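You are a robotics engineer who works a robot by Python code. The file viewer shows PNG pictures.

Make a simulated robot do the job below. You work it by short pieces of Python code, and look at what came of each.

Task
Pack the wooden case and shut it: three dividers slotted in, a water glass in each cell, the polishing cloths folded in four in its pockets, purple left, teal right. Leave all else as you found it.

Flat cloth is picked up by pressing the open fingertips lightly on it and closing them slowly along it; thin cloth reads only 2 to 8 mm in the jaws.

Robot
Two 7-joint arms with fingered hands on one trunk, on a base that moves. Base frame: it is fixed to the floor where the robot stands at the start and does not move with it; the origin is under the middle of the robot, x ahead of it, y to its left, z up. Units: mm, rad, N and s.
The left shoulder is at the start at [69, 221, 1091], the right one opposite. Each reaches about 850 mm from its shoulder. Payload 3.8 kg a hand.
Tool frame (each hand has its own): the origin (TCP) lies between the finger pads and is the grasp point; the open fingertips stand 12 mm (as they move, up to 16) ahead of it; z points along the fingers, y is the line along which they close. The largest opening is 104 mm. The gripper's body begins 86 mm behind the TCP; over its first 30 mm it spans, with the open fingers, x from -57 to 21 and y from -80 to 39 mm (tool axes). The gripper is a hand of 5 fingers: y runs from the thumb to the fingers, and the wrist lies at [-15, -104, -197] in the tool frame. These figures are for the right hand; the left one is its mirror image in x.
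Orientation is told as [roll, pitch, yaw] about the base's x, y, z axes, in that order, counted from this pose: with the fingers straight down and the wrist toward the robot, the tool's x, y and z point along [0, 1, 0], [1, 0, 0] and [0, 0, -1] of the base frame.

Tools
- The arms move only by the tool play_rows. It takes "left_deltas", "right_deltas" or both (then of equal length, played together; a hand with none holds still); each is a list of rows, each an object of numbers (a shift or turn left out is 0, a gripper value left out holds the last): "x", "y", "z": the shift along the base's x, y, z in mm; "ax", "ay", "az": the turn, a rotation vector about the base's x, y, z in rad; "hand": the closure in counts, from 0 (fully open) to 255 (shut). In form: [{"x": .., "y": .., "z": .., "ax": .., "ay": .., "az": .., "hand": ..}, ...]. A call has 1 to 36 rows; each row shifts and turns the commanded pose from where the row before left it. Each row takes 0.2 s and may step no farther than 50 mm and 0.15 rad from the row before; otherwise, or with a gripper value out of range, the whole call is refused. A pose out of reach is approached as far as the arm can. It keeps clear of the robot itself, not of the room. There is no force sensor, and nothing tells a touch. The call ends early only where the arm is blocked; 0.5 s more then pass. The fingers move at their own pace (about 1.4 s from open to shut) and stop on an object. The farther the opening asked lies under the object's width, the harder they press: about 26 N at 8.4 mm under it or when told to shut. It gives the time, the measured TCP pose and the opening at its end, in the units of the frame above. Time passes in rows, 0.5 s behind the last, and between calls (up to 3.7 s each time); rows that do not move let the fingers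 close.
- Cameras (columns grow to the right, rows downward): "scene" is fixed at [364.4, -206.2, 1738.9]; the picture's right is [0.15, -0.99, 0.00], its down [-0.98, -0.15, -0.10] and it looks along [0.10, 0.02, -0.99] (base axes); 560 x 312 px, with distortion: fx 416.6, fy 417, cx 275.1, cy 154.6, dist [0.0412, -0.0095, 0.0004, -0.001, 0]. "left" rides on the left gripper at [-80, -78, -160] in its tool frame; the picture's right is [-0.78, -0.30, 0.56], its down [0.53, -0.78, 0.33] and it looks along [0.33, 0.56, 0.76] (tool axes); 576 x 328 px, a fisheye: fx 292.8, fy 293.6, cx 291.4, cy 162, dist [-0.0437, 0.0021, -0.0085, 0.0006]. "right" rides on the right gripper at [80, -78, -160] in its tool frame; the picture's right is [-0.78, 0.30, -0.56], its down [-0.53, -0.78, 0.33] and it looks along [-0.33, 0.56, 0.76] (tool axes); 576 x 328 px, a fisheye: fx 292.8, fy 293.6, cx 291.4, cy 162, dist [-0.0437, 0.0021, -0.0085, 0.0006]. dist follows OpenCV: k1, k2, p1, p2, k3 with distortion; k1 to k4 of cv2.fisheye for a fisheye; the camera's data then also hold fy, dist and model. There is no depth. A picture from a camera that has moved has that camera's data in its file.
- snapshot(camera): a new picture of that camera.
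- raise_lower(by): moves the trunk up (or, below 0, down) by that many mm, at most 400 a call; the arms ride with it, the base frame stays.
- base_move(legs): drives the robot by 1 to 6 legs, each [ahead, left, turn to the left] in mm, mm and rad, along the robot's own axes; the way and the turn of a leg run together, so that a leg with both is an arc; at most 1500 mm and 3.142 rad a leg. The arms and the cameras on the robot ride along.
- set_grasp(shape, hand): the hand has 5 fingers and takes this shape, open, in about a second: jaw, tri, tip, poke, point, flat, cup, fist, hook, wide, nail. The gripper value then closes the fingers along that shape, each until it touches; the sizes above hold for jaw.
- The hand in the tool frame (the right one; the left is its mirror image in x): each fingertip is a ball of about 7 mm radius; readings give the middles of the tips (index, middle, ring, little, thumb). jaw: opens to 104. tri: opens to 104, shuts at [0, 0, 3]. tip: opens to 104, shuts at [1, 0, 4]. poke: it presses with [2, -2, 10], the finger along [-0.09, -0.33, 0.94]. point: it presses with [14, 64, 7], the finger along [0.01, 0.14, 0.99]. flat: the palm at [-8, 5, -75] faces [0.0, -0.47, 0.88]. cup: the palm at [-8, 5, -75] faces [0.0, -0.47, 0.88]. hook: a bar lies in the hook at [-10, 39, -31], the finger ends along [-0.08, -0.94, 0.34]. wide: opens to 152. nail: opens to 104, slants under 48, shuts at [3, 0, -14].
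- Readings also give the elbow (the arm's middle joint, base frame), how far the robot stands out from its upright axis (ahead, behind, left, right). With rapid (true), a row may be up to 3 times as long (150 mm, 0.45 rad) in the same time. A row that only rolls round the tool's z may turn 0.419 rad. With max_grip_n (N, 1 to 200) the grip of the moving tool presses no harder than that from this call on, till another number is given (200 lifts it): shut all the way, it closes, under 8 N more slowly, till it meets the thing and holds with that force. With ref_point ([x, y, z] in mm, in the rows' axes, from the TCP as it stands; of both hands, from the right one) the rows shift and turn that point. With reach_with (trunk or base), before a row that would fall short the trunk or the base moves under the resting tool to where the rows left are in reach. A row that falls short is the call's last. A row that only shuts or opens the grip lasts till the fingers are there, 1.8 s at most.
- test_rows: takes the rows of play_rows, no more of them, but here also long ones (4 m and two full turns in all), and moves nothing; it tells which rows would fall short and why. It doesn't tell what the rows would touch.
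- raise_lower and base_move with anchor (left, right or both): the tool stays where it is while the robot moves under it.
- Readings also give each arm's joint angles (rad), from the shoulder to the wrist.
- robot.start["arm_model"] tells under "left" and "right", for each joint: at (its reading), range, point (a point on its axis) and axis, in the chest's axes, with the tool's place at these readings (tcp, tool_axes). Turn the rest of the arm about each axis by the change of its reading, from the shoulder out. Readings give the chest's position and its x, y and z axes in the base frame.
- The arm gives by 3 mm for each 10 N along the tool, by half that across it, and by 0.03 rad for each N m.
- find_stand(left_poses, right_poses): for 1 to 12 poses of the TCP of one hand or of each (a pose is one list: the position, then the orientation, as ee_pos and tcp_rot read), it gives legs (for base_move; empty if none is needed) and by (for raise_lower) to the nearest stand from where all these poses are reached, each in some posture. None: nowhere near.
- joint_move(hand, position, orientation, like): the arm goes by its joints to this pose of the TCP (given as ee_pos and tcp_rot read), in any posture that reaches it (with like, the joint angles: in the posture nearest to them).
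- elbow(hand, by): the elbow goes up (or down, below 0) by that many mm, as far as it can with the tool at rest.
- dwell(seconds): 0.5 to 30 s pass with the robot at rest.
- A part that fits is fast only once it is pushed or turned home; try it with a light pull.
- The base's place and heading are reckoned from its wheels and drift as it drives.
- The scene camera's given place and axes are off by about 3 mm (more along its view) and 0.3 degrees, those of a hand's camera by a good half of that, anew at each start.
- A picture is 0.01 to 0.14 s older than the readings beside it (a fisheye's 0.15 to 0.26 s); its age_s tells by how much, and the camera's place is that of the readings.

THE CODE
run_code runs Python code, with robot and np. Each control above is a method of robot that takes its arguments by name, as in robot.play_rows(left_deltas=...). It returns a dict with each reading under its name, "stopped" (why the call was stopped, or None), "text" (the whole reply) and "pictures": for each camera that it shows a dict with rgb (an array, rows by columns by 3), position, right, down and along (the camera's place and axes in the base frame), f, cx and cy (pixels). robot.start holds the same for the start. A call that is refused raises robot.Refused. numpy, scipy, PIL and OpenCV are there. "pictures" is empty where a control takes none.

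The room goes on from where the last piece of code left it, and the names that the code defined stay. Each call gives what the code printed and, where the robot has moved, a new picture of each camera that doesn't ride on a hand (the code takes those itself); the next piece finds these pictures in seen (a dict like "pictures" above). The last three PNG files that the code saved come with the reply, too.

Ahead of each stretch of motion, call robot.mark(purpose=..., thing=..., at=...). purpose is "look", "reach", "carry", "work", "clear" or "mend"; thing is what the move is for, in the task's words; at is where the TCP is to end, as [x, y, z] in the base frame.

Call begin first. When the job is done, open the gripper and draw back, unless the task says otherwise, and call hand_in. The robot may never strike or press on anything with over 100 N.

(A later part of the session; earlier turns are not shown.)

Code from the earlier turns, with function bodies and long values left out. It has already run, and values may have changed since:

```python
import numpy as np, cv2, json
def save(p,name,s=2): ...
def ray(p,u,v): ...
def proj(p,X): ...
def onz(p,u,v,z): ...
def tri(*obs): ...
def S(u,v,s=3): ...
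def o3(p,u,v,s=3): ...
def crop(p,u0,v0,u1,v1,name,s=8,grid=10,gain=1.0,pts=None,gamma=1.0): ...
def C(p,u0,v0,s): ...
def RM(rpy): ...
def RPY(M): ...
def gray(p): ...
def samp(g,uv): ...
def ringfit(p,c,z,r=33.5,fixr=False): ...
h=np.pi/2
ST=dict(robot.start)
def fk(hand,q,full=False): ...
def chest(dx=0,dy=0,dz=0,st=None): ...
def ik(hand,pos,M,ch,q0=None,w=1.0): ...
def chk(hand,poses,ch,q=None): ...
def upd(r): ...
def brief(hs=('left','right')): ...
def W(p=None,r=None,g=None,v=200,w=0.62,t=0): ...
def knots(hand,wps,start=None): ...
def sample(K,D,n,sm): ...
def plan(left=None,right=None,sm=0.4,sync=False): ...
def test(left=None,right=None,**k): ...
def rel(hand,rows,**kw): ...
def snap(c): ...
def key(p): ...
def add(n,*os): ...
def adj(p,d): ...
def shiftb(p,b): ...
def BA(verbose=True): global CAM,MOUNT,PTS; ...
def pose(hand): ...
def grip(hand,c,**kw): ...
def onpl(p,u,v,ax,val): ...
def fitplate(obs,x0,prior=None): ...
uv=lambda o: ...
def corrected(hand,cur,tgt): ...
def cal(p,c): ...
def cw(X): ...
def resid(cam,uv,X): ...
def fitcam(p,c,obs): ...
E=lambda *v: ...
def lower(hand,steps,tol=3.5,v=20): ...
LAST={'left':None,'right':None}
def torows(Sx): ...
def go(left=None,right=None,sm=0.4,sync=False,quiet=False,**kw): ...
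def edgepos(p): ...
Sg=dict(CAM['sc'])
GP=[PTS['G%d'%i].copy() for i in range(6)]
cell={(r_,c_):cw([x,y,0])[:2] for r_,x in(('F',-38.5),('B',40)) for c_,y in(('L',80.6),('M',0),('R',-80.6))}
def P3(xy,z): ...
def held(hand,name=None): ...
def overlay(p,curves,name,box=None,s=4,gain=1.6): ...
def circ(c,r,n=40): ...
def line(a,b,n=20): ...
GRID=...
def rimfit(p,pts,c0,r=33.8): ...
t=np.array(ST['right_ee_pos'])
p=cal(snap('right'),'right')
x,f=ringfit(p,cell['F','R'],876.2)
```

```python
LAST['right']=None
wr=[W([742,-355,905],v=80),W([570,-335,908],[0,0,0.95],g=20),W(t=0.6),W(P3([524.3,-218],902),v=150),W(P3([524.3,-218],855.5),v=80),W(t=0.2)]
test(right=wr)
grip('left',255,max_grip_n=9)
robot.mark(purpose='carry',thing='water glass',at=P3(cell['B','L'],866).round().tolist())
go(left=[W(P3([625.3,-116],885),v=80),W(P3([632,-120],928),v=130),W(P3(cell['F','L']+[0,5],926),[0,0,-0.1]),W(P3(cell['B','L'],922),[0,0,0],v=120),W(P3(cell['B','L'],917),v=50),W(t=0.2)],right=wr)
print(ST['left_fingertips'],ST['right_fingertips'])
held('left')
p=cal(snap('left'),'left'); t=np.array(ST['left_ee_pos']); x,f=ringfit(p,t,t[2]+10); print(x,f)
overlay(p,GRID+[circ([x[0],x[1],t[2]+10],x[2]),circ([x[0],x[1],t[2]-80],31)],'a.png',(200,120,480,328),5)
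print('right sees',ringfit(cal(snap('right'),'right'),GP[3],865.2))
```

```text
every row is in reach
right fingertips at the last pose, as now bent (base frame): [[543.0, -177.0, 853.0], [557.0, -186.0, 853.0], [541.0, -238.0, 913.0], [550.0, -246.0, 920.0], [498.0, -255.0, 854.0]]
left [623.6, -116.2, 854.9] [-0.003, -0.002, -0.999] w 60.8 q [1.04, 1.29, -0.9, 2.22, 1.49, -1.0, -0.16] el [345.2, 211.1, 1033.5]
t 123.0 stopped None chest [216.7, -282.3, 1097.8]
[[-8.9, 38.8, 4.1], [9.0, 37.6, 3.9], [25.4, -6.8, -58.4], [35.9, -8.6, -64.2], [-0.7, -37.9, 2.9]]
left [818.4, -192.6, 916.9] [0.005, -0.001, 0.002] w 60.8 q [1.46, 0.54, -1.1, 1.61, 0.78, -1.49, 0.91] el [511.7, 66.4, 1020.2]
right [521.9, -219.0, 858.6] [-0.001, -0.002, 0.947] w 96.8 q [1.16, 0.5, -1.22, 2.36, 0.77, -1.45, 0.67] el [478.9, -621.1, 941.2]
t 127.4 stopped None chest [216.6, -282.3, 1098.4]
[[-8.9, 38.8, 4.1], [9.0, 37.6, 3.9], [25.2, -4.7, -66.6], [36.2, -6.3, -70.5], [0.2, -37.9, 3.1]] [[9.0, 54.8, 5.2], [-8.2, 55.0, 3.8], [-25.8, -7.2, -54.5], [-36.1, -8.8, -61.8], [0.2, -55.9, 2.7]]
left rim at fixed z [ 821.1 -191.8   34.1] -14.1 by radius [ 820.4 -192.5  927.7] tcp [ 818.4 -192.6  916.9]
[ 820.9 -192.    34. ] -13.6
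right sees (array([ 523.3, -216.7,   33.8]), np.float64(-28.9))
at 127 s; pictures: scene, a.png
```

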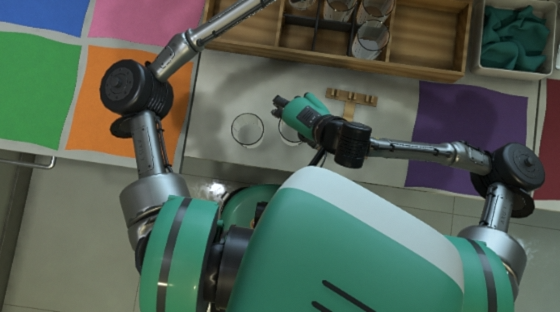

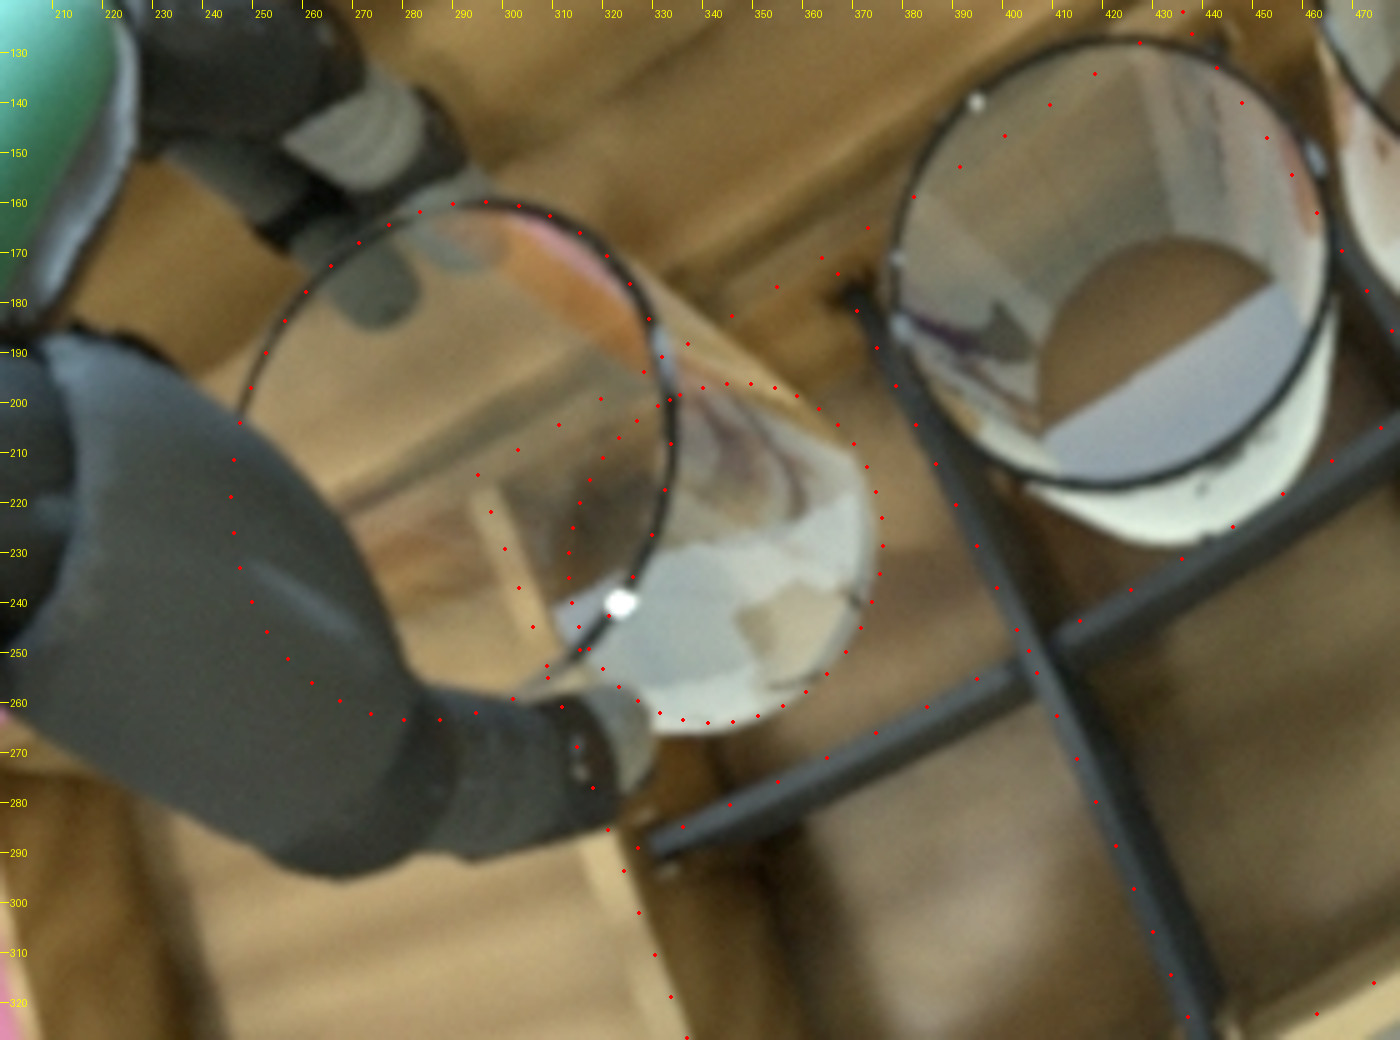

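```python
p,M=pose('left')
go(left=[W(p+[-1,-0.5,-3],v=25),W([p[0]-1,p[1]-0.5,869.5],v=55)],right=[W([523.3,-217.7,855.5],v=10)])
lower('left',[5],v=15)
robot.mark(purpose='clear',thing='water glass',at=[818,-193,905])
rel('left',[{'hand':55},{},{}]); LAST['left']=None
p=cal(snap('left'),'left'); print('placed',ringfit(p,cell['B','L'],876.2))
grip('right',255)
robot.mark(purpose='carry',thing='water glass',at=P3(cell['F','M'],866).round().tolist())
wl=[W([817,-193,905],v=80),W([690,-70,912],[0,0,-0.9],g=20),W([600,-60,912],[0,0,-1.3],v=90),W(P3([502.8,-119],902),[0,0,-1.4],v=150),W(P3([502.8,-119],855.5),v=80),W(t=0.2)]
wr=[W(P3([523.3,-217.7],885),v=70),W(P3([528,-222],928),v=80),W(t=0.6),W(P3(cell['F','M']+[-15,2],926),[0,0,h/2],v=160),W(P3(cell['F','M']+[0,0],918),v=50),W(t=1.0)]
test(left=wl,right=wr)
go(left=wl,right=wr)
print(ST['left_fingertips'],ST['right_fingertips'])
held('right')
p=cal(snap('right'),'right'); t=np.array(ST['right_ee_pos']); x,f=ringfit(p,t,t[2]+10); print(x,f)
overlay(p,GRID+[circ([x[0],x[1],t[2]+10],x[2]),circ([x[0],x[1],t[2]-80],31)],'a.png',(120,100,400,328),5)
print('left sees',ringfit(cal(snap('left'),'left'),GP[2],865.2))
```

```text
left [819.2, -191.2, 869.2] [0.005, -0.001, 0.002] w 60.8 q [1.38, 0.55, -1.13, 1.61, 0.71, -1.41, 0.93] el [502.6, 66.5, 1001.5]
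right [525.9, -217.6, 855.4] [-0.001, -0.002, 0.947] w 96.8 q [1.16, 0.5, -1.22, 2.35, 0.76, -1.44, 0.66] el [478.9, -621.1, 941.2]
t 129.0 stopped None chest [216.7, -282.4, 1098.4]
[817.5, -192.9, 867.1] [0.003, -0.002, 0.0] lag 2.6 None
left [819.4, -192.2, 865.9] [0.005, -0.002, 0.0] w 81.8 q [1.37, 0.56, -1.13, 1.61, 0.71, -1.4, 0.93] el [503.3, 69.4, 998.4]
t 131.3 stopped None chest [216.5, -282.4, 1098.4]
placed (array([ 818.8, -189.3,   33.5]), np.float64(-15.5))
right [525.8, -217.5, 855.5] [-0.001, -0.002, 0.947] w 65.0 q [1.16, 0.5, -1.22, 2.35, 0.76, -1.44, 0.66] el [478.9, -621.1, 941.2]
t 133.3 stopped None chest [216.5, -282.3, 1098.4]
[[9.0, 37.8, 4.1], [-8.3, 38.6, 3.2], [-25.8, -7.2, -54.5], [-36.1, -8.8, -61.8], [0.3, -41.7, 2.6]]
every row is in reach
left fingertips at the last pose, as now bent (base frame): [[500.0, -167.0, 851.0], [517.0, -164.0, 851.0], [525.0, -108.0, 910.0], [536.0, -104.0, 917.0], [493.0, -71.0, 852.0]]
right fingertips at the last pose, as now bent (base frame): [[762.0, -240.0, 914.0], [775.0, -251.0, 914.0], [754.0, -296.0, 973.0], [761.0, -305.0, 980.0], [712.0, -303.0, 915.0]]
left [503.3, -117.3, 891.8] [-0.007, 0.004, -1.395] w 95.3 q [1.04, 1.6, -0.85, 2.51, 1.91, -0.99, -0.58] el [279.3, 229.6, 1096.5]
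right [741.5, -273.2, 917.5] [-0.003, 0.0, 0.788] w 60.8 q [1.34, 0.45, -0.97, 1.73, 1.03, -1.37, 0.26] el [507.2, -613.7, 988.3]
t 137.9 stopped None chest [216.9, -282.5, 1098.8]
[[-9.0, 55.4, 3.9], [8.1, 54.9, 3.9], [24.7, -7.5, -54.9], [38.0, -9.0, -62.7], [0.6, -54.3, 3.9]] [[8.7, 37.2, 3.7], [-8.2, 36.6, 3.7], [-25.0, -5.0, -64.9], [-37.3, -6.0, -70.0], [0.2, -38.3, 3.1]]
right rim at fixed z [ 740.2 -273.    34.1] -20.4 by radius [ 739.2 -273.   928.3] tcp [ 741.5 -273.2  917.5]
[ 739.8 -273.1   34.1] -20.0
left sees (array([ 501.8, -119.5,   33.4]), np.float64(-36.9))
at 138 s; pictures: scene, a.png
```

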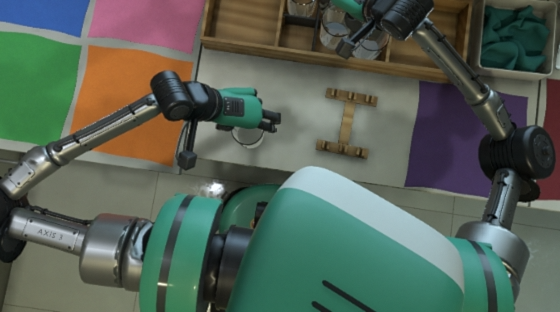

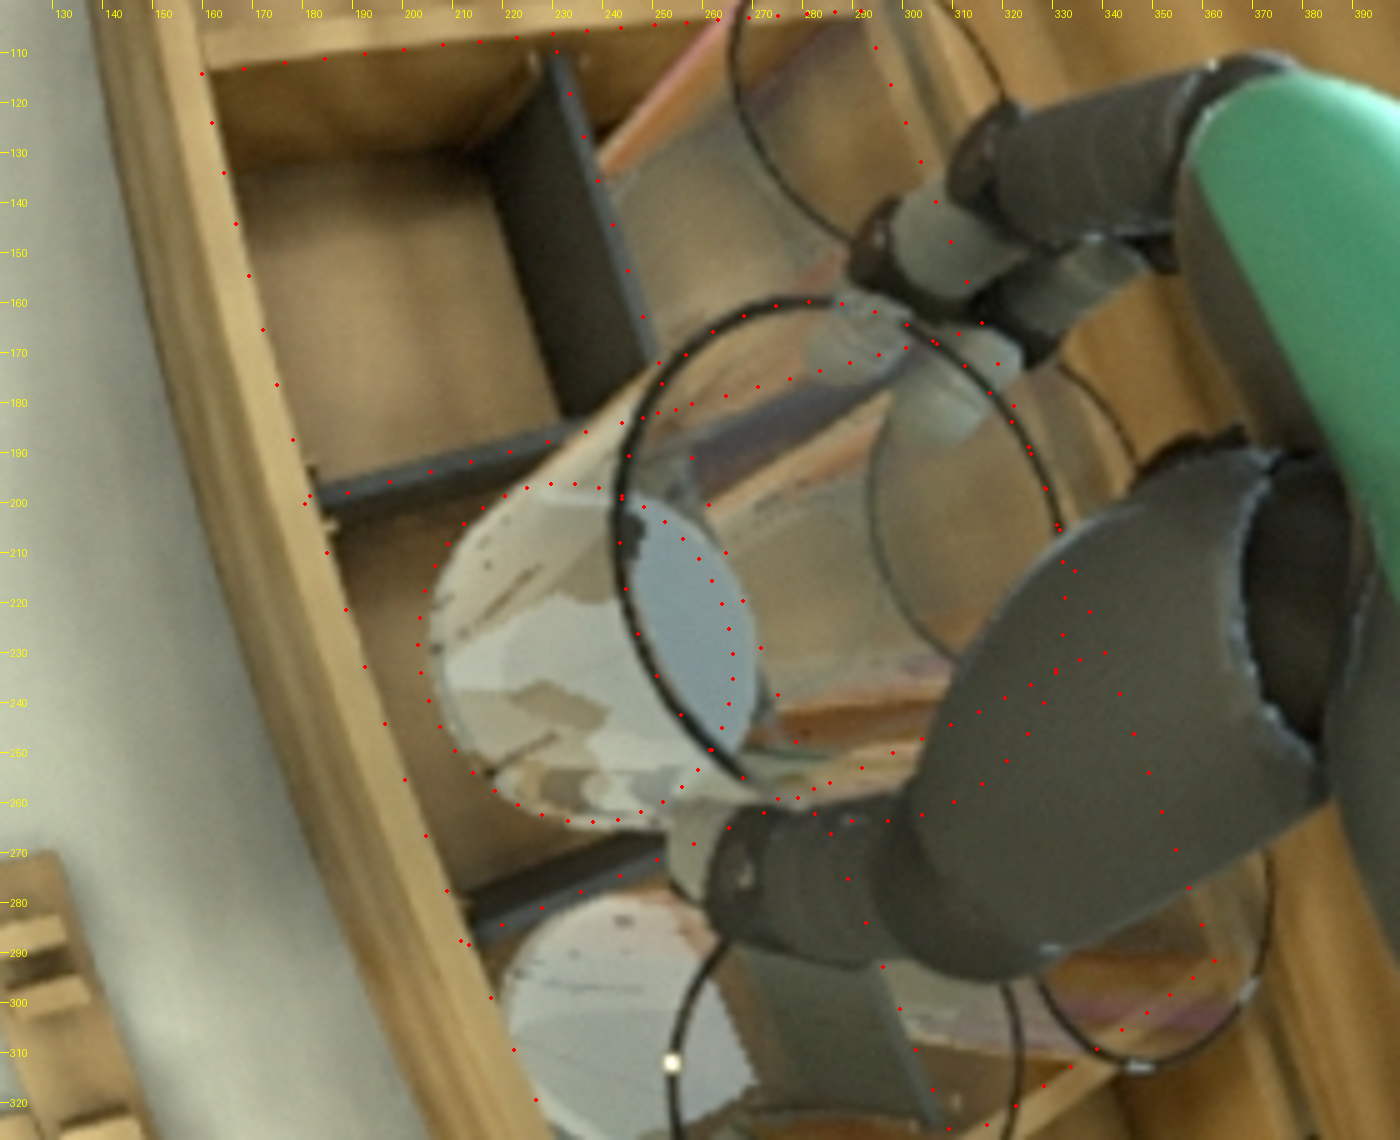

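```python
LAST['left']=None
for yw in (-1.6,-1.8,-2.0):
    print(yw); test(left=[W(P3([502.5,-119.3],886),[0,0,yw]),W(P3([502.5,-119.3],855.5)),W(P3([502.5,-119.3],928)),W(P3(cell['F','L'],926),[0,0,-h/2]),W(P3(cell['F','L'],866))])
    chk('left',[[502.5,-119.3,855.5,0,0,yw]],chest())
```

```text
-1.6
every row is in reach
left fingertips at the last pose, as now bent (base frame): [[774.0, -239.0, 862.0], [787.0, -228.0, 862.0], [755.0, -171.0, 921.0], [762.0, -161.0, 928.0], [704.0, -155.0, 862.0]]
left [502.5, -119.3, 855.5, 0.0, 0.0, -1.6] err 0.0 0.0 marg 0.07 [ 0.98  1.51 -0.9   2.44  1.89 -1.04 -0.81] [ 300.  228. 1073.]
-1.8
every row is in reach
left fingertips at the last pose, as now bent (base frame): [[775.0, -239.0, 862.0], [787.0, -227.0, 862.0], [755.0, -171.0, 921.0], [762.0, -161.0, 928.0], [704.0, -155.0, 863.0]]
left [502.5, -119.3, 855.5, 0.0, 0.0, -1.8] err 0.0 0.0 marg 0.14 [ 0.99  1.41 -0.89  2.37  1.94 -1.18 -0.98] [ 320.  223. 1055.]
-2.0
every row is in reach
left fingertips at the last pose, as now bent (base frame): [[775.0, -240.0, 862.0], [787.0, -228.0, 862.0], [755.0, -171.0, 921.0], [763.0, -162.0, 928.0], [704.0, -155.0, 862.0]]
left [502.5, -119.3, 855.5, 0.0, 0.0, -2.0] err 0.0 0.0 marg 0.21 [ 1.05  1.32 -0.93  2.31  1.97 -1.32 -1.13] [ 341.  215. 1040.]
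at 138 s; pictures: scene
```

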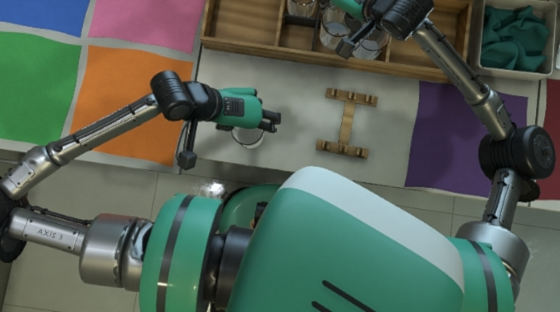

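```python
p,M=pose('right')
go(right=[W(p+[1,-0.5,-3],v=25),W([p[0]+1,p[1]-0.5,870],v=55),W(t=0.3)],left=[W(P3([502.5,-119.3],884),[0,0,-1.7]),W(P3([502.5,-119.3],855.5),v=60)])
lower('right',[5],v=15)
robot.mark(purpose='clear',thing='water glass',at=[742,-274,905])
rel('right',[{'hand':70},{},{}]); LAST['right']=None
p=cal(snap('right'),'right'); print('placed',ringfit(p,cell['F','M'],876.2))
print('left sees',ringfit(cal(snap('left'),'left'),GP[2],865.2))
grip('left',255)
robot.mark(purpose='carry',thing='water glass',at=P3(cell['F','L'],866).round().tolist())
wr=[W([742,-274,908],v=80),W([640,-420,915],[0,0,1.2]),W([525,-530,900],[0,0,h]),W(t=0.8)]
wl=[W(P3([502.5,-119.3],885),v=70),W(P3([510,-121],928),v=80),W(P3(cell['F','L']+[-15,5],926),[0,0,-h/2],v=160),W(P3(cell['F','L'],918),v=50),W(t=0.2)]
test(left=wl,right=wr)
go(left=wl,right=wr)
print(ST['left_fingertips'])
held('left')
p=cal(snap('left'),'left'); t=np.array(ST['left_ee_pos']); x,f=ringfit(p,t,t[2]+10); print(x,f)
overlay(p,GRID+[circ([x[0],x[1],t[2]+10],x[2]),circ([x[0],x[1],t[2]-80],31)],'a.png',(200,100,480,328),5)
```

```text
left [505.1, -119.6, 856.1] [0.001, -0.005, -1.704] w 95.3 q [0.98, 1.45, -0.9, 2.4, 1.92, -1.11, -0.91] el [310.2, 222.5, 1060.9]
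right [742.8, -273.6, 869.5] [-0.003, 0.0, 0.788] w 59.8 q [1.25, 0.47, -1.0, 1.72, 0.98, -1.29, 0.24] el [497.0, -611.5, 967.8]
t 140.0 stopped None chest [216.8, -282.5, 1098.8]
[741.6, -274.9, 865.7] [-0.003, 0.0, 0.788] lag 0.7 None
right [741.9, -275.0, 866.0] [-0.003, 0.0, 0.788] w 74.2 q [1.24, 0.47, -1.01, 1.72, 0.97, -1.28, 0.24] el [496.3, -615.6, 966.8]
t 142.4 stopped None chest [216.6, -282.5, 1098.8]
placed (array([ 741.1, -275.5,   33.3]), np.float64(-19.5))
left sees (array([ 502.3, -118.5,   33.9]), np.float64(-26.8))
left [504.9, -119.6, 856.2] [0.001, -0.005, -1.704] w 61.7 q [0.98, 1.45, -0.89, 2.4, 1.92, -1.11, -0.91] el [310.2, 222.5, 1060.9]
t 144.4 stopped None chest [216.7, -282.4, 1098.8]
[[-8.7, 36.8, 3.8], [10.1, 36.5, 4.2], [25.2, -7.3, -58.1], [35.9, -8.0, -64.6], [0.5, -39.5, 3.0]]
every row is in reach
left fingertips at the last pose, as now bent (base frame): [[761.0, -227.0, 913.0], [773.0, -214.0, 913.0], [754.0, -172.0, 975.0], [762.0, -163.0, 981.0], [714.0, -167.0, 914.0]]
right fingertips at the last pose, as now bent (base frame): [[518.0, -485.0, 896.0], [535.0, -484.0, 896.0], [551.0, -536.0, 956.0], [562.0, -538.0, 961.0], [526.0, -575.0, 897.0]]
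left [743.0, -193.5, 916.1] [-0.001, 0.001, -0.792] w 60.0 q [1.39, 0.79, -1.03, 1.83, 1.27, -1.24, 0.15] el [467.4, 130.0, 1021.3]
right [525.8, -530.0, 900.4] [-0.001, -0.001, 1.574] w 74.2 q [0.75, 1.76, -0.58, 2.28, 2.26, -1.11, -1.15] el [257.8, -795.0, 1135.8]
t 148.1 stopped None chest [216.9, -282.6, 1098.6]
[[-8.7, 36.8, 3.8], [10.1, 36.5, 4.2], [25.4, -4.6, -64.7], [36.8, -5.2, -71.0], [0.5, -39.5, 3.0]]
left rim at fixed z [ 739.2 -193.7   33.8] -15.7 by radius [ 739.2 -193.7  925.6] tcp [ 743.  -193.5  916.1]
[ 738.9 -193.8   33.6] -15.6
at 148 s; pictures: scene, a.png
```

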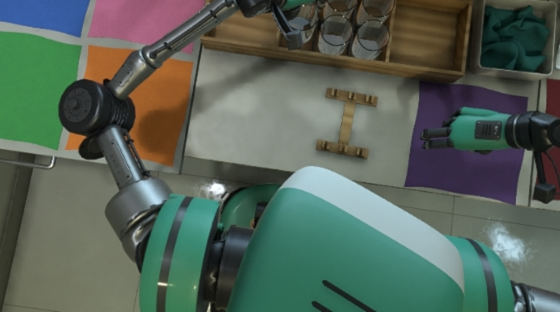

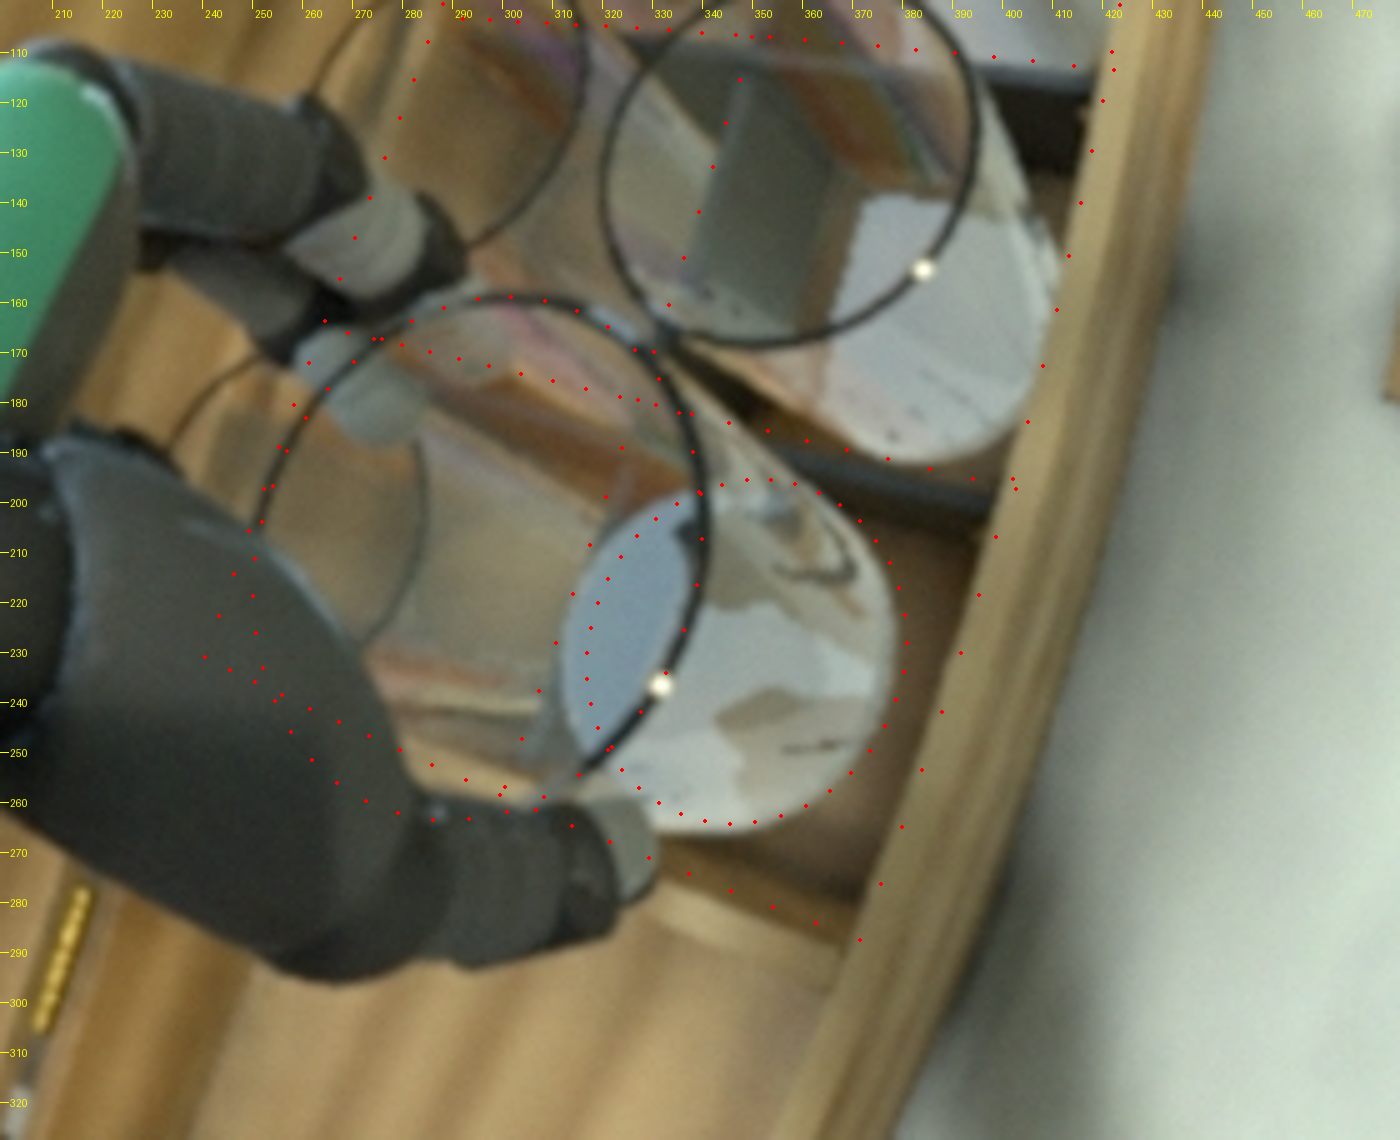

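```python
p,M=pose('left')
go(left=[W(p+[0,-1.5,-3],v=25),W([p[0],p[1]-1.5,870.5],v=55)])
lower('left',[5],v=15)
robot.mark(purpose='clear',thing='water glass',at=[660,-250,925])
rel('left',[{'hand':70},{},{}]); LAST['left']=None
go(left=[W([742,-195,912],v=80),W([640,-260,920],[0,0,-1.3]),W([560,-300,905],[0,0,-h])])
Lh=snap('left'); save(Lh,'a.png',3); Sh=snap('scene'); crop(Sh,260,0,560,220,'b.png',5,gain=1.4)
Sg['rgb']=Sh['rgb']
for k,c_ in cell.items(): print(k,ringfit(cal(Lh,'left'),c_,876.2),ringfit(Sg,c_,876.2) if k[0]=='F' else '')
```

```text
left [741.7, -195.7, 869.9] [-0.001, -0.001, -0.792] w 60.0 q [1.31, 0.8, -1.07, 1.83, 1.21, -1.15, 0.14] el [458.7, 129.7, 1001.6]
t 150.0 stopped None chest [216.8, -282.7, 1098.6]
[742.7, -196.1, 867.0] [0.001, -0.001, -0.792] lag 1.5 None
left [741.2, -196.8, 867.3] [-0.001, -0.001, -0.792] w 76.5 q [1.3, 0.8, -1.07, 1.83, 1.2, -1.14, 0.14] el [459.5, 125.1, 1002.6]
t 152.5 stopped None chest [216.7, -282.7, 1098.6]
left [560.2, -295.8, 902.1] [-0.004, -0.001, -1.568] w 76.5 q [1.33, 0.7, -1.09, 2.16, 1.52, -1.27, -0.22] el [477.9, 107.1, 1001.3]
t 155.9 stopped None chest [216.7, -282.7, 1098.3]
('F', 'L') (array([ 735.6, -196.8,   33.5]), np.float64(-0.4)) (array([ 739.7, -196.9,   33.7]), np.float64(-16.2))
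('F', 'M') (array([ 741.5, -273.3,   33.5]), np.float64(-1.8)) (array([ 740.3, -275.8,   33.8]), np.float64(-18.7))
('F', 'R') (array([ 747.5, -358.1,   33.5]), np.float64(-0.3)) (array([ 740.5, -354.9,   33.9]), np.float64(-20.2))
('B', 'L') (array([ 814.5, -188.5,   36.5]), np.float64(-0.6)) 
('B', 'M') (array([ 821.2, -266. ,   33.6]), np.float64(-1.2)) 
('B', 'R') (array([ 822. , -359.2,   33.8]), np.float64(-0.3))
at 156 s; pictures: scene, a.png, b.png
```

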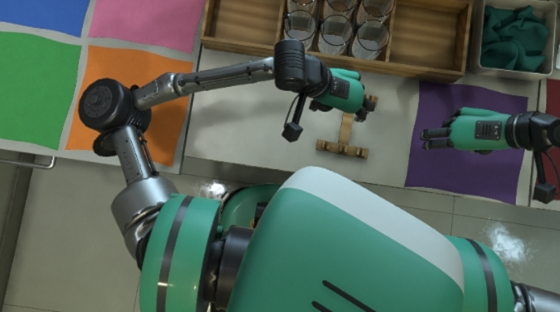

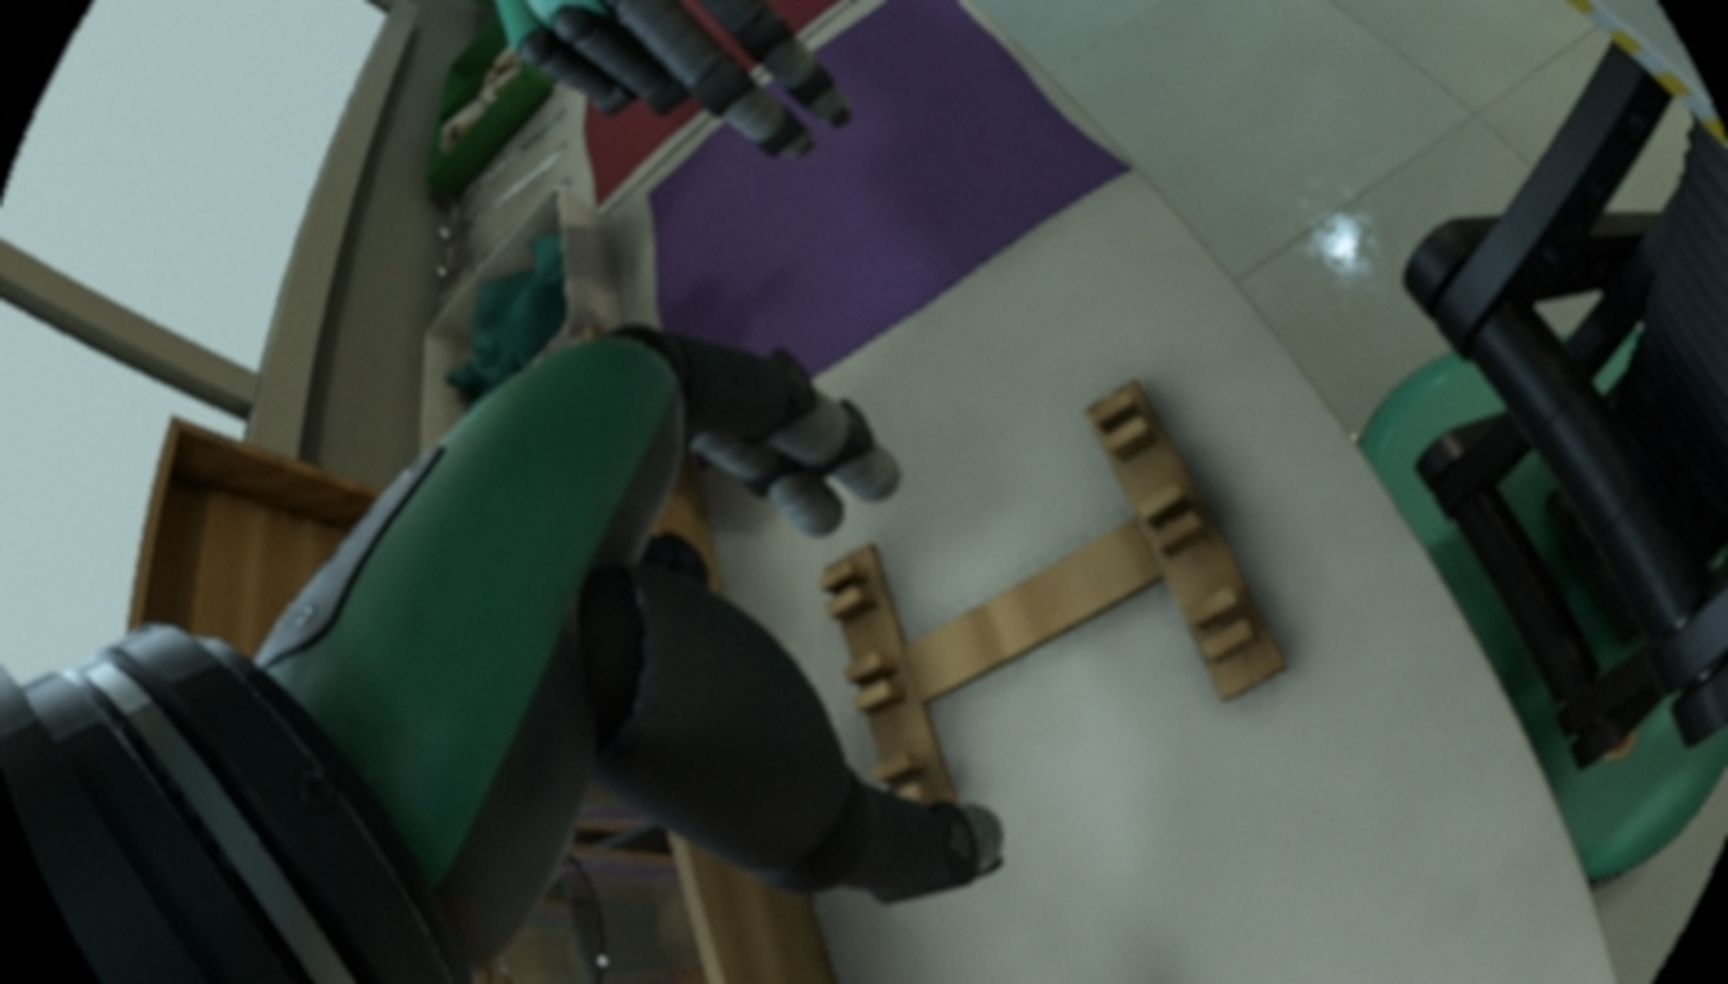

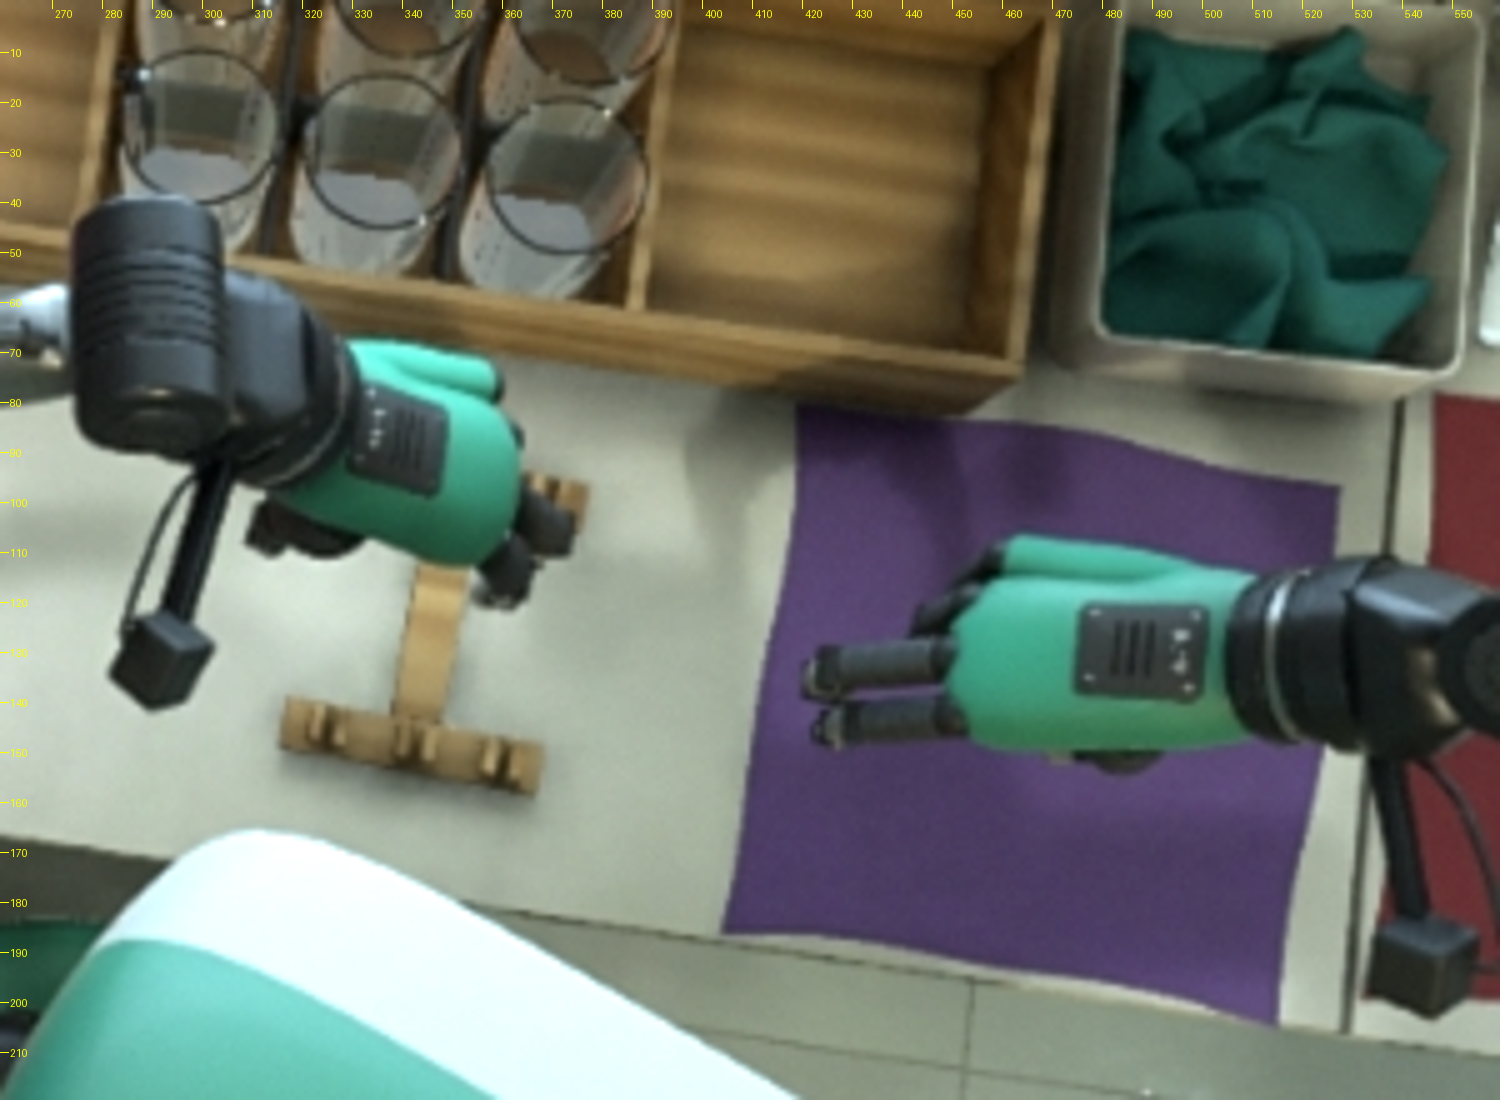

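```python
robot.mark(purpose='reach',thing='purple cloth',at=[458,-522,786])
r=upd(robot.base_move(legs=[[-67,-227,0]])); LAST={'left':None,'right':None}; brief(); print(ST['robot x, y, heading'],ST['chest axes'])
La=snap('left'); Ra=snap('right'); Sa=snap('scene')
save(La,'a.png',3); save(Ra,'b.png',3)
test(left=[W([458,-522,830],[0,0,-h]),W([458,-522,784]),W([458,-542,784]),W([458,-542,890]),W([590,-542,795])],right=[W([458,-703,830],[0,0,h]),W([458,-703,784]),W([458,-683,784]),W([458,-683,890]),W([590,-683,795])])
```

```text
left [490.9, -515.5, 901.8] [-0.005, -0.001, -1.561] w 76.5 q [1.33, 0.7, -1.09, 2.16, 1.52, -1.27, -0.22] el [406.7, -112.7, 1000.0]
right [457.9, -748.4, 899.8] [-0.002, -0.002, 1.579] w 74.2 q [0.75, 1.76, -0.58, 2.28, 2.26, -1.11, -1.15] el [191.0, -1013.1, 1136.4]
t 158.4 stopped None chest [147.9, -504.2, 1098.3]
[116.5, -507.1, -0.0] [[0.9784, 0.0027, -0.2065], [-0.0026, 1.0, 0.0008], [0.2065, -0.0002, 0.9784]]
every row is in reach
left fingertips at the last pose, as now bent (base frame): [[582.0, -585.0, 792.0], [600.0, -586.0, 792.0], [616.0, -534.0, 851.0], [628.0, -533.0, 858.0], [591.0, -495.0, 793.0]]
right fingertips at the last pose, as now bent (base frame): [[583.0, -638.0, 791.0], [600.0, -637.0, 791.0], [616.0, -689.0, 851.0], [627.0, -691.0, 856.0], [591.0, -728.0, 792.0]]
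at 158 s; pictures: scene, a.png, b.png
```

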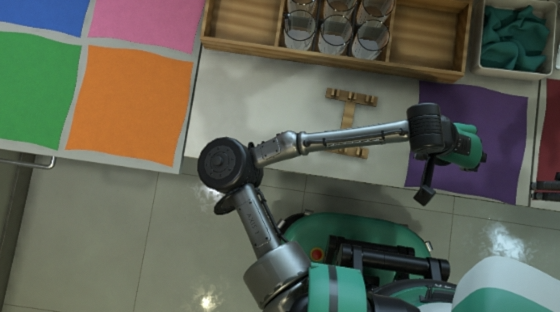

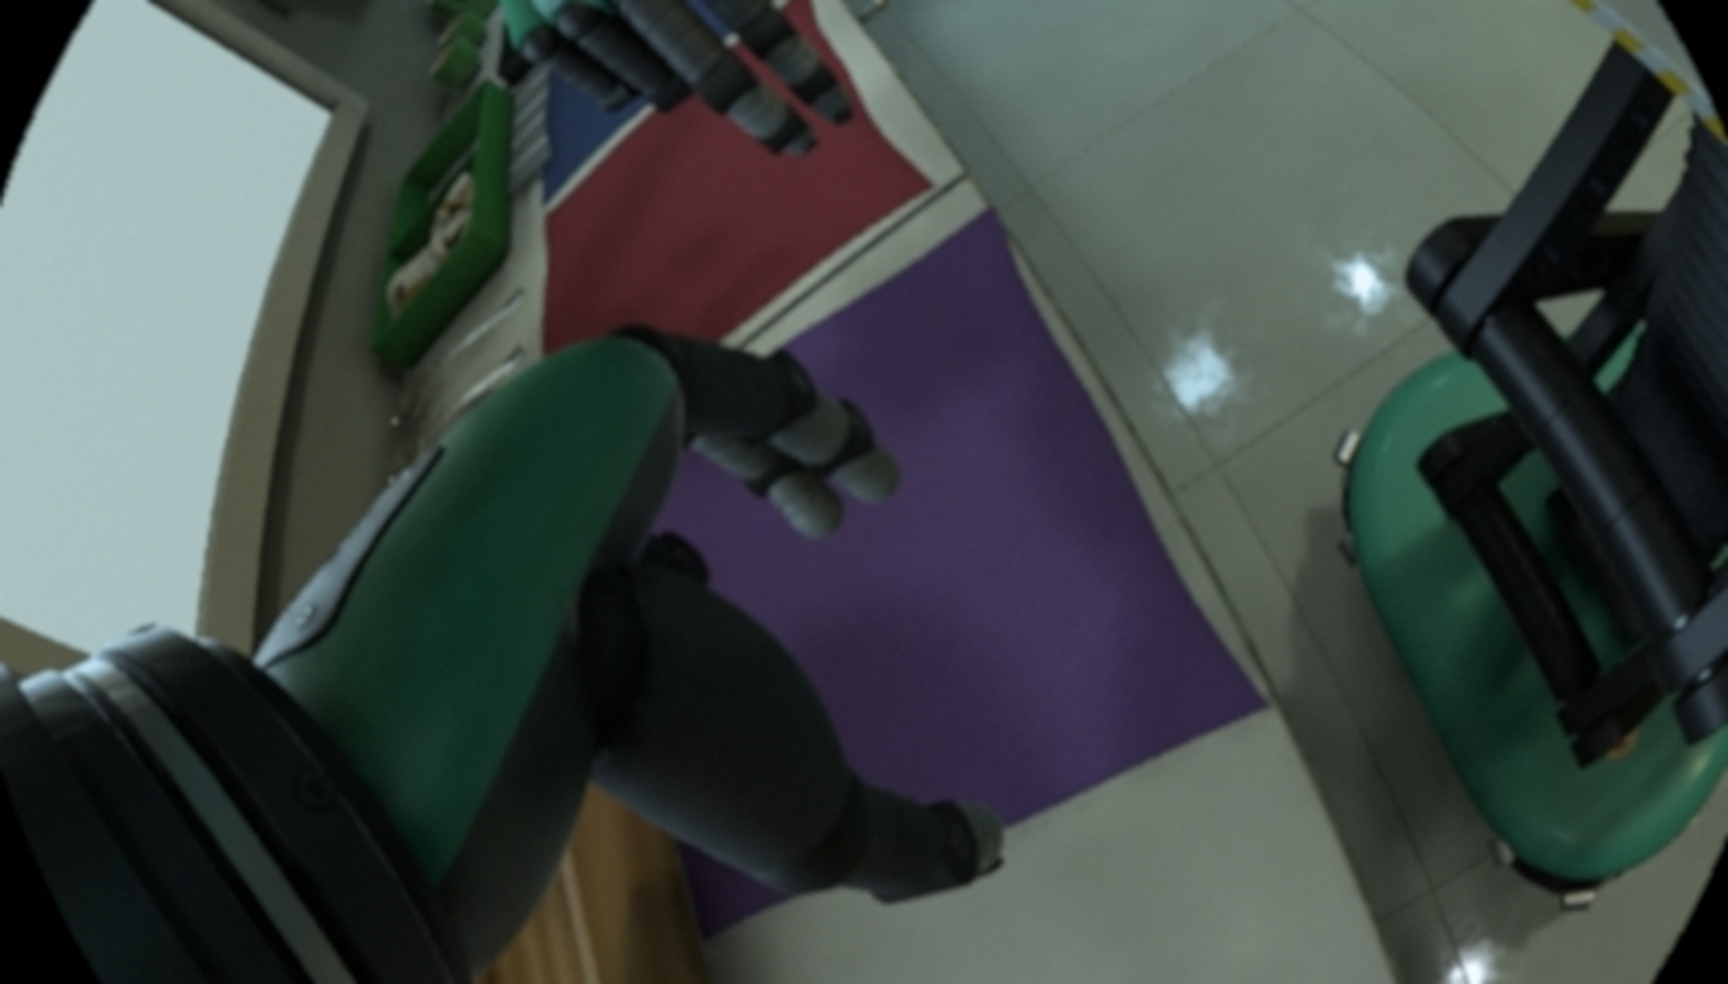

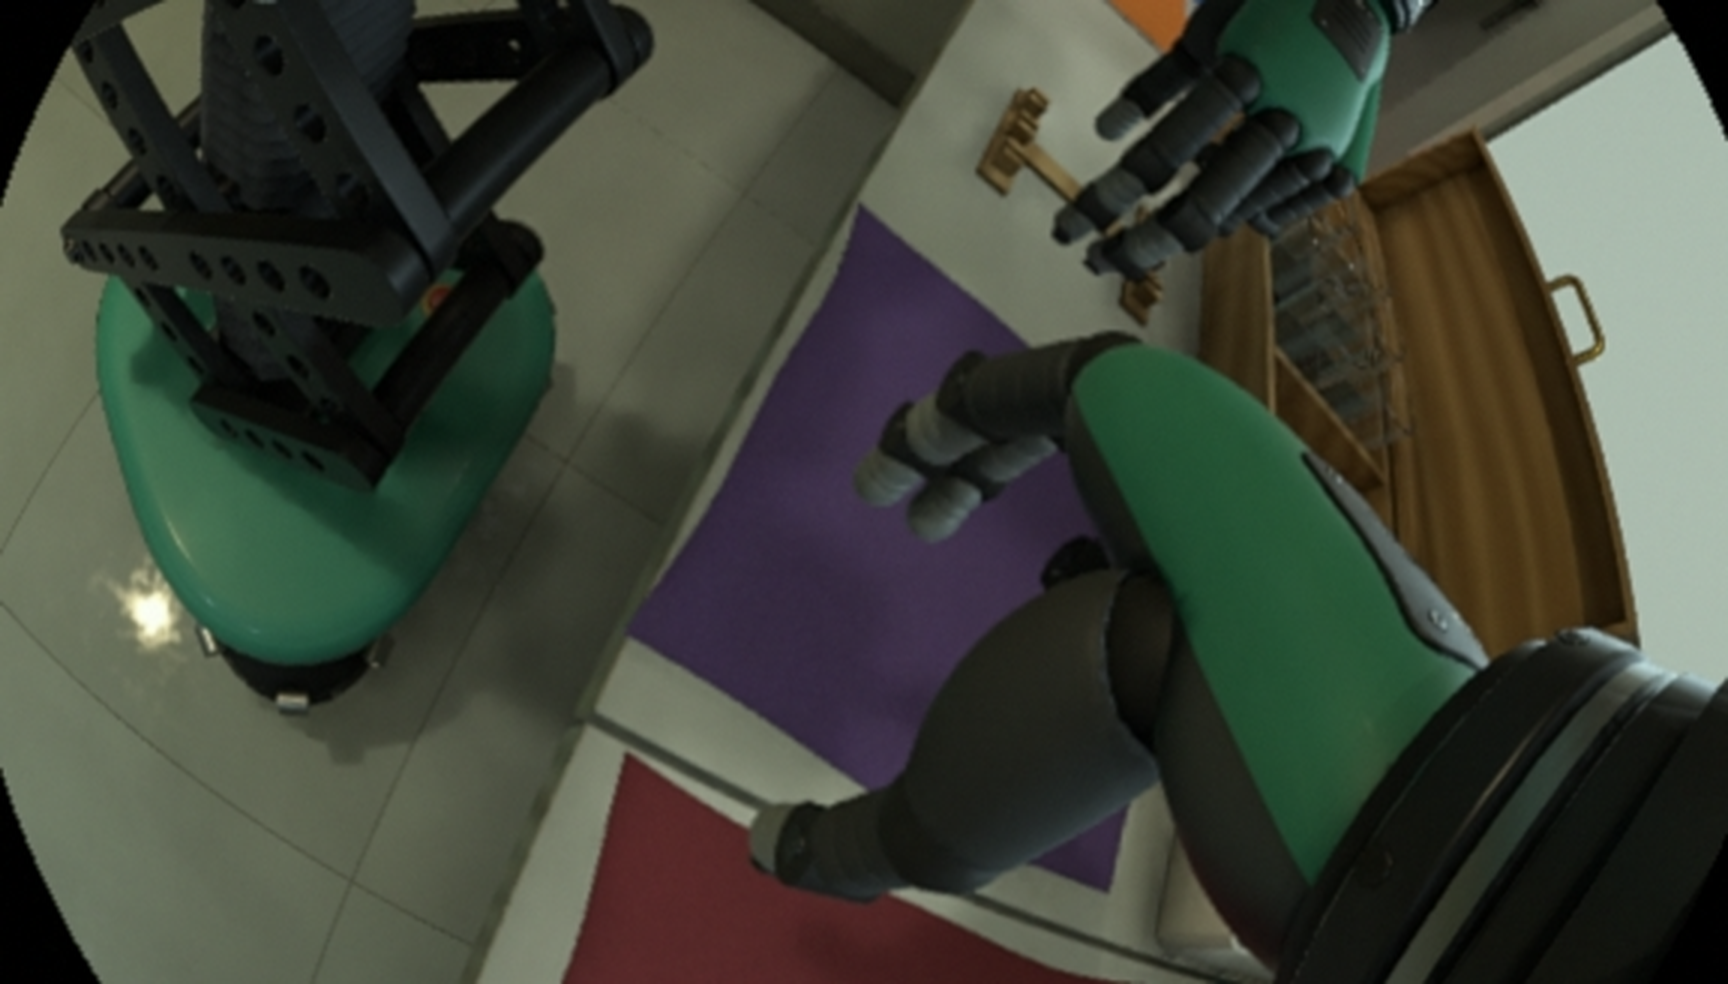

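```python
brief()
```

```text
left [490.9, -515.5, 901.8] [-0.005, -0.001, -1.561] w 76.5 q [1.33, 0.7, -1.09, 2.16, 1.52, -1.27, -0.22] el [406.7, -112.7, 1000.0]
right [457.9, -748.4, 899.8] [-0.002, -0.002, 1.579] w 74.2 q [0.75, 1.76, -0.58, 2.28, 2.26, -1.11, -1.15] el [191.0, -1013.1, 1136.4]
t 158.4 stopped None chest [147.9, -504.2, 1098.3]
at 158 s; pictures: none, as the robot has not moved
```

```python
La=cal(snap('left'),'left'); Ra=cal(snap('right'),'right'); Sa=dict(CAM['sc']); Sa['rgb']=snap('scene')['rgb']
save(La,'La.png',3); save(Ra,'Ra.png',3); save(Sa,'Sa.png',3)
print(tri(o3(La,1267,706),o3(Ra,860,204)))
print(tri(o3(La,993,207),o3(Ra,628,634)))
for p,uv in [(La,(1267,706)),(Ra,(860,204)),(La,(993,207)),(Ra,(628,634))]:
    print(onz(*o3(p,*uv),777).round(1))
```

```text
(array([ 436.4, -484. ,  778.4]), [0.3, 0.3])
(array([ 433.7, -734. ,  779.1]), [1.1, 1.1])
[ 436.2 -484.2  777. ]
[ 436.9 -482.3  777. ]
[ 432.8 -735.9  777. ]
[ 435.3 -733.4  777. ]
at 158 s; pictures: La.png, Ra.png, Sa.png
```

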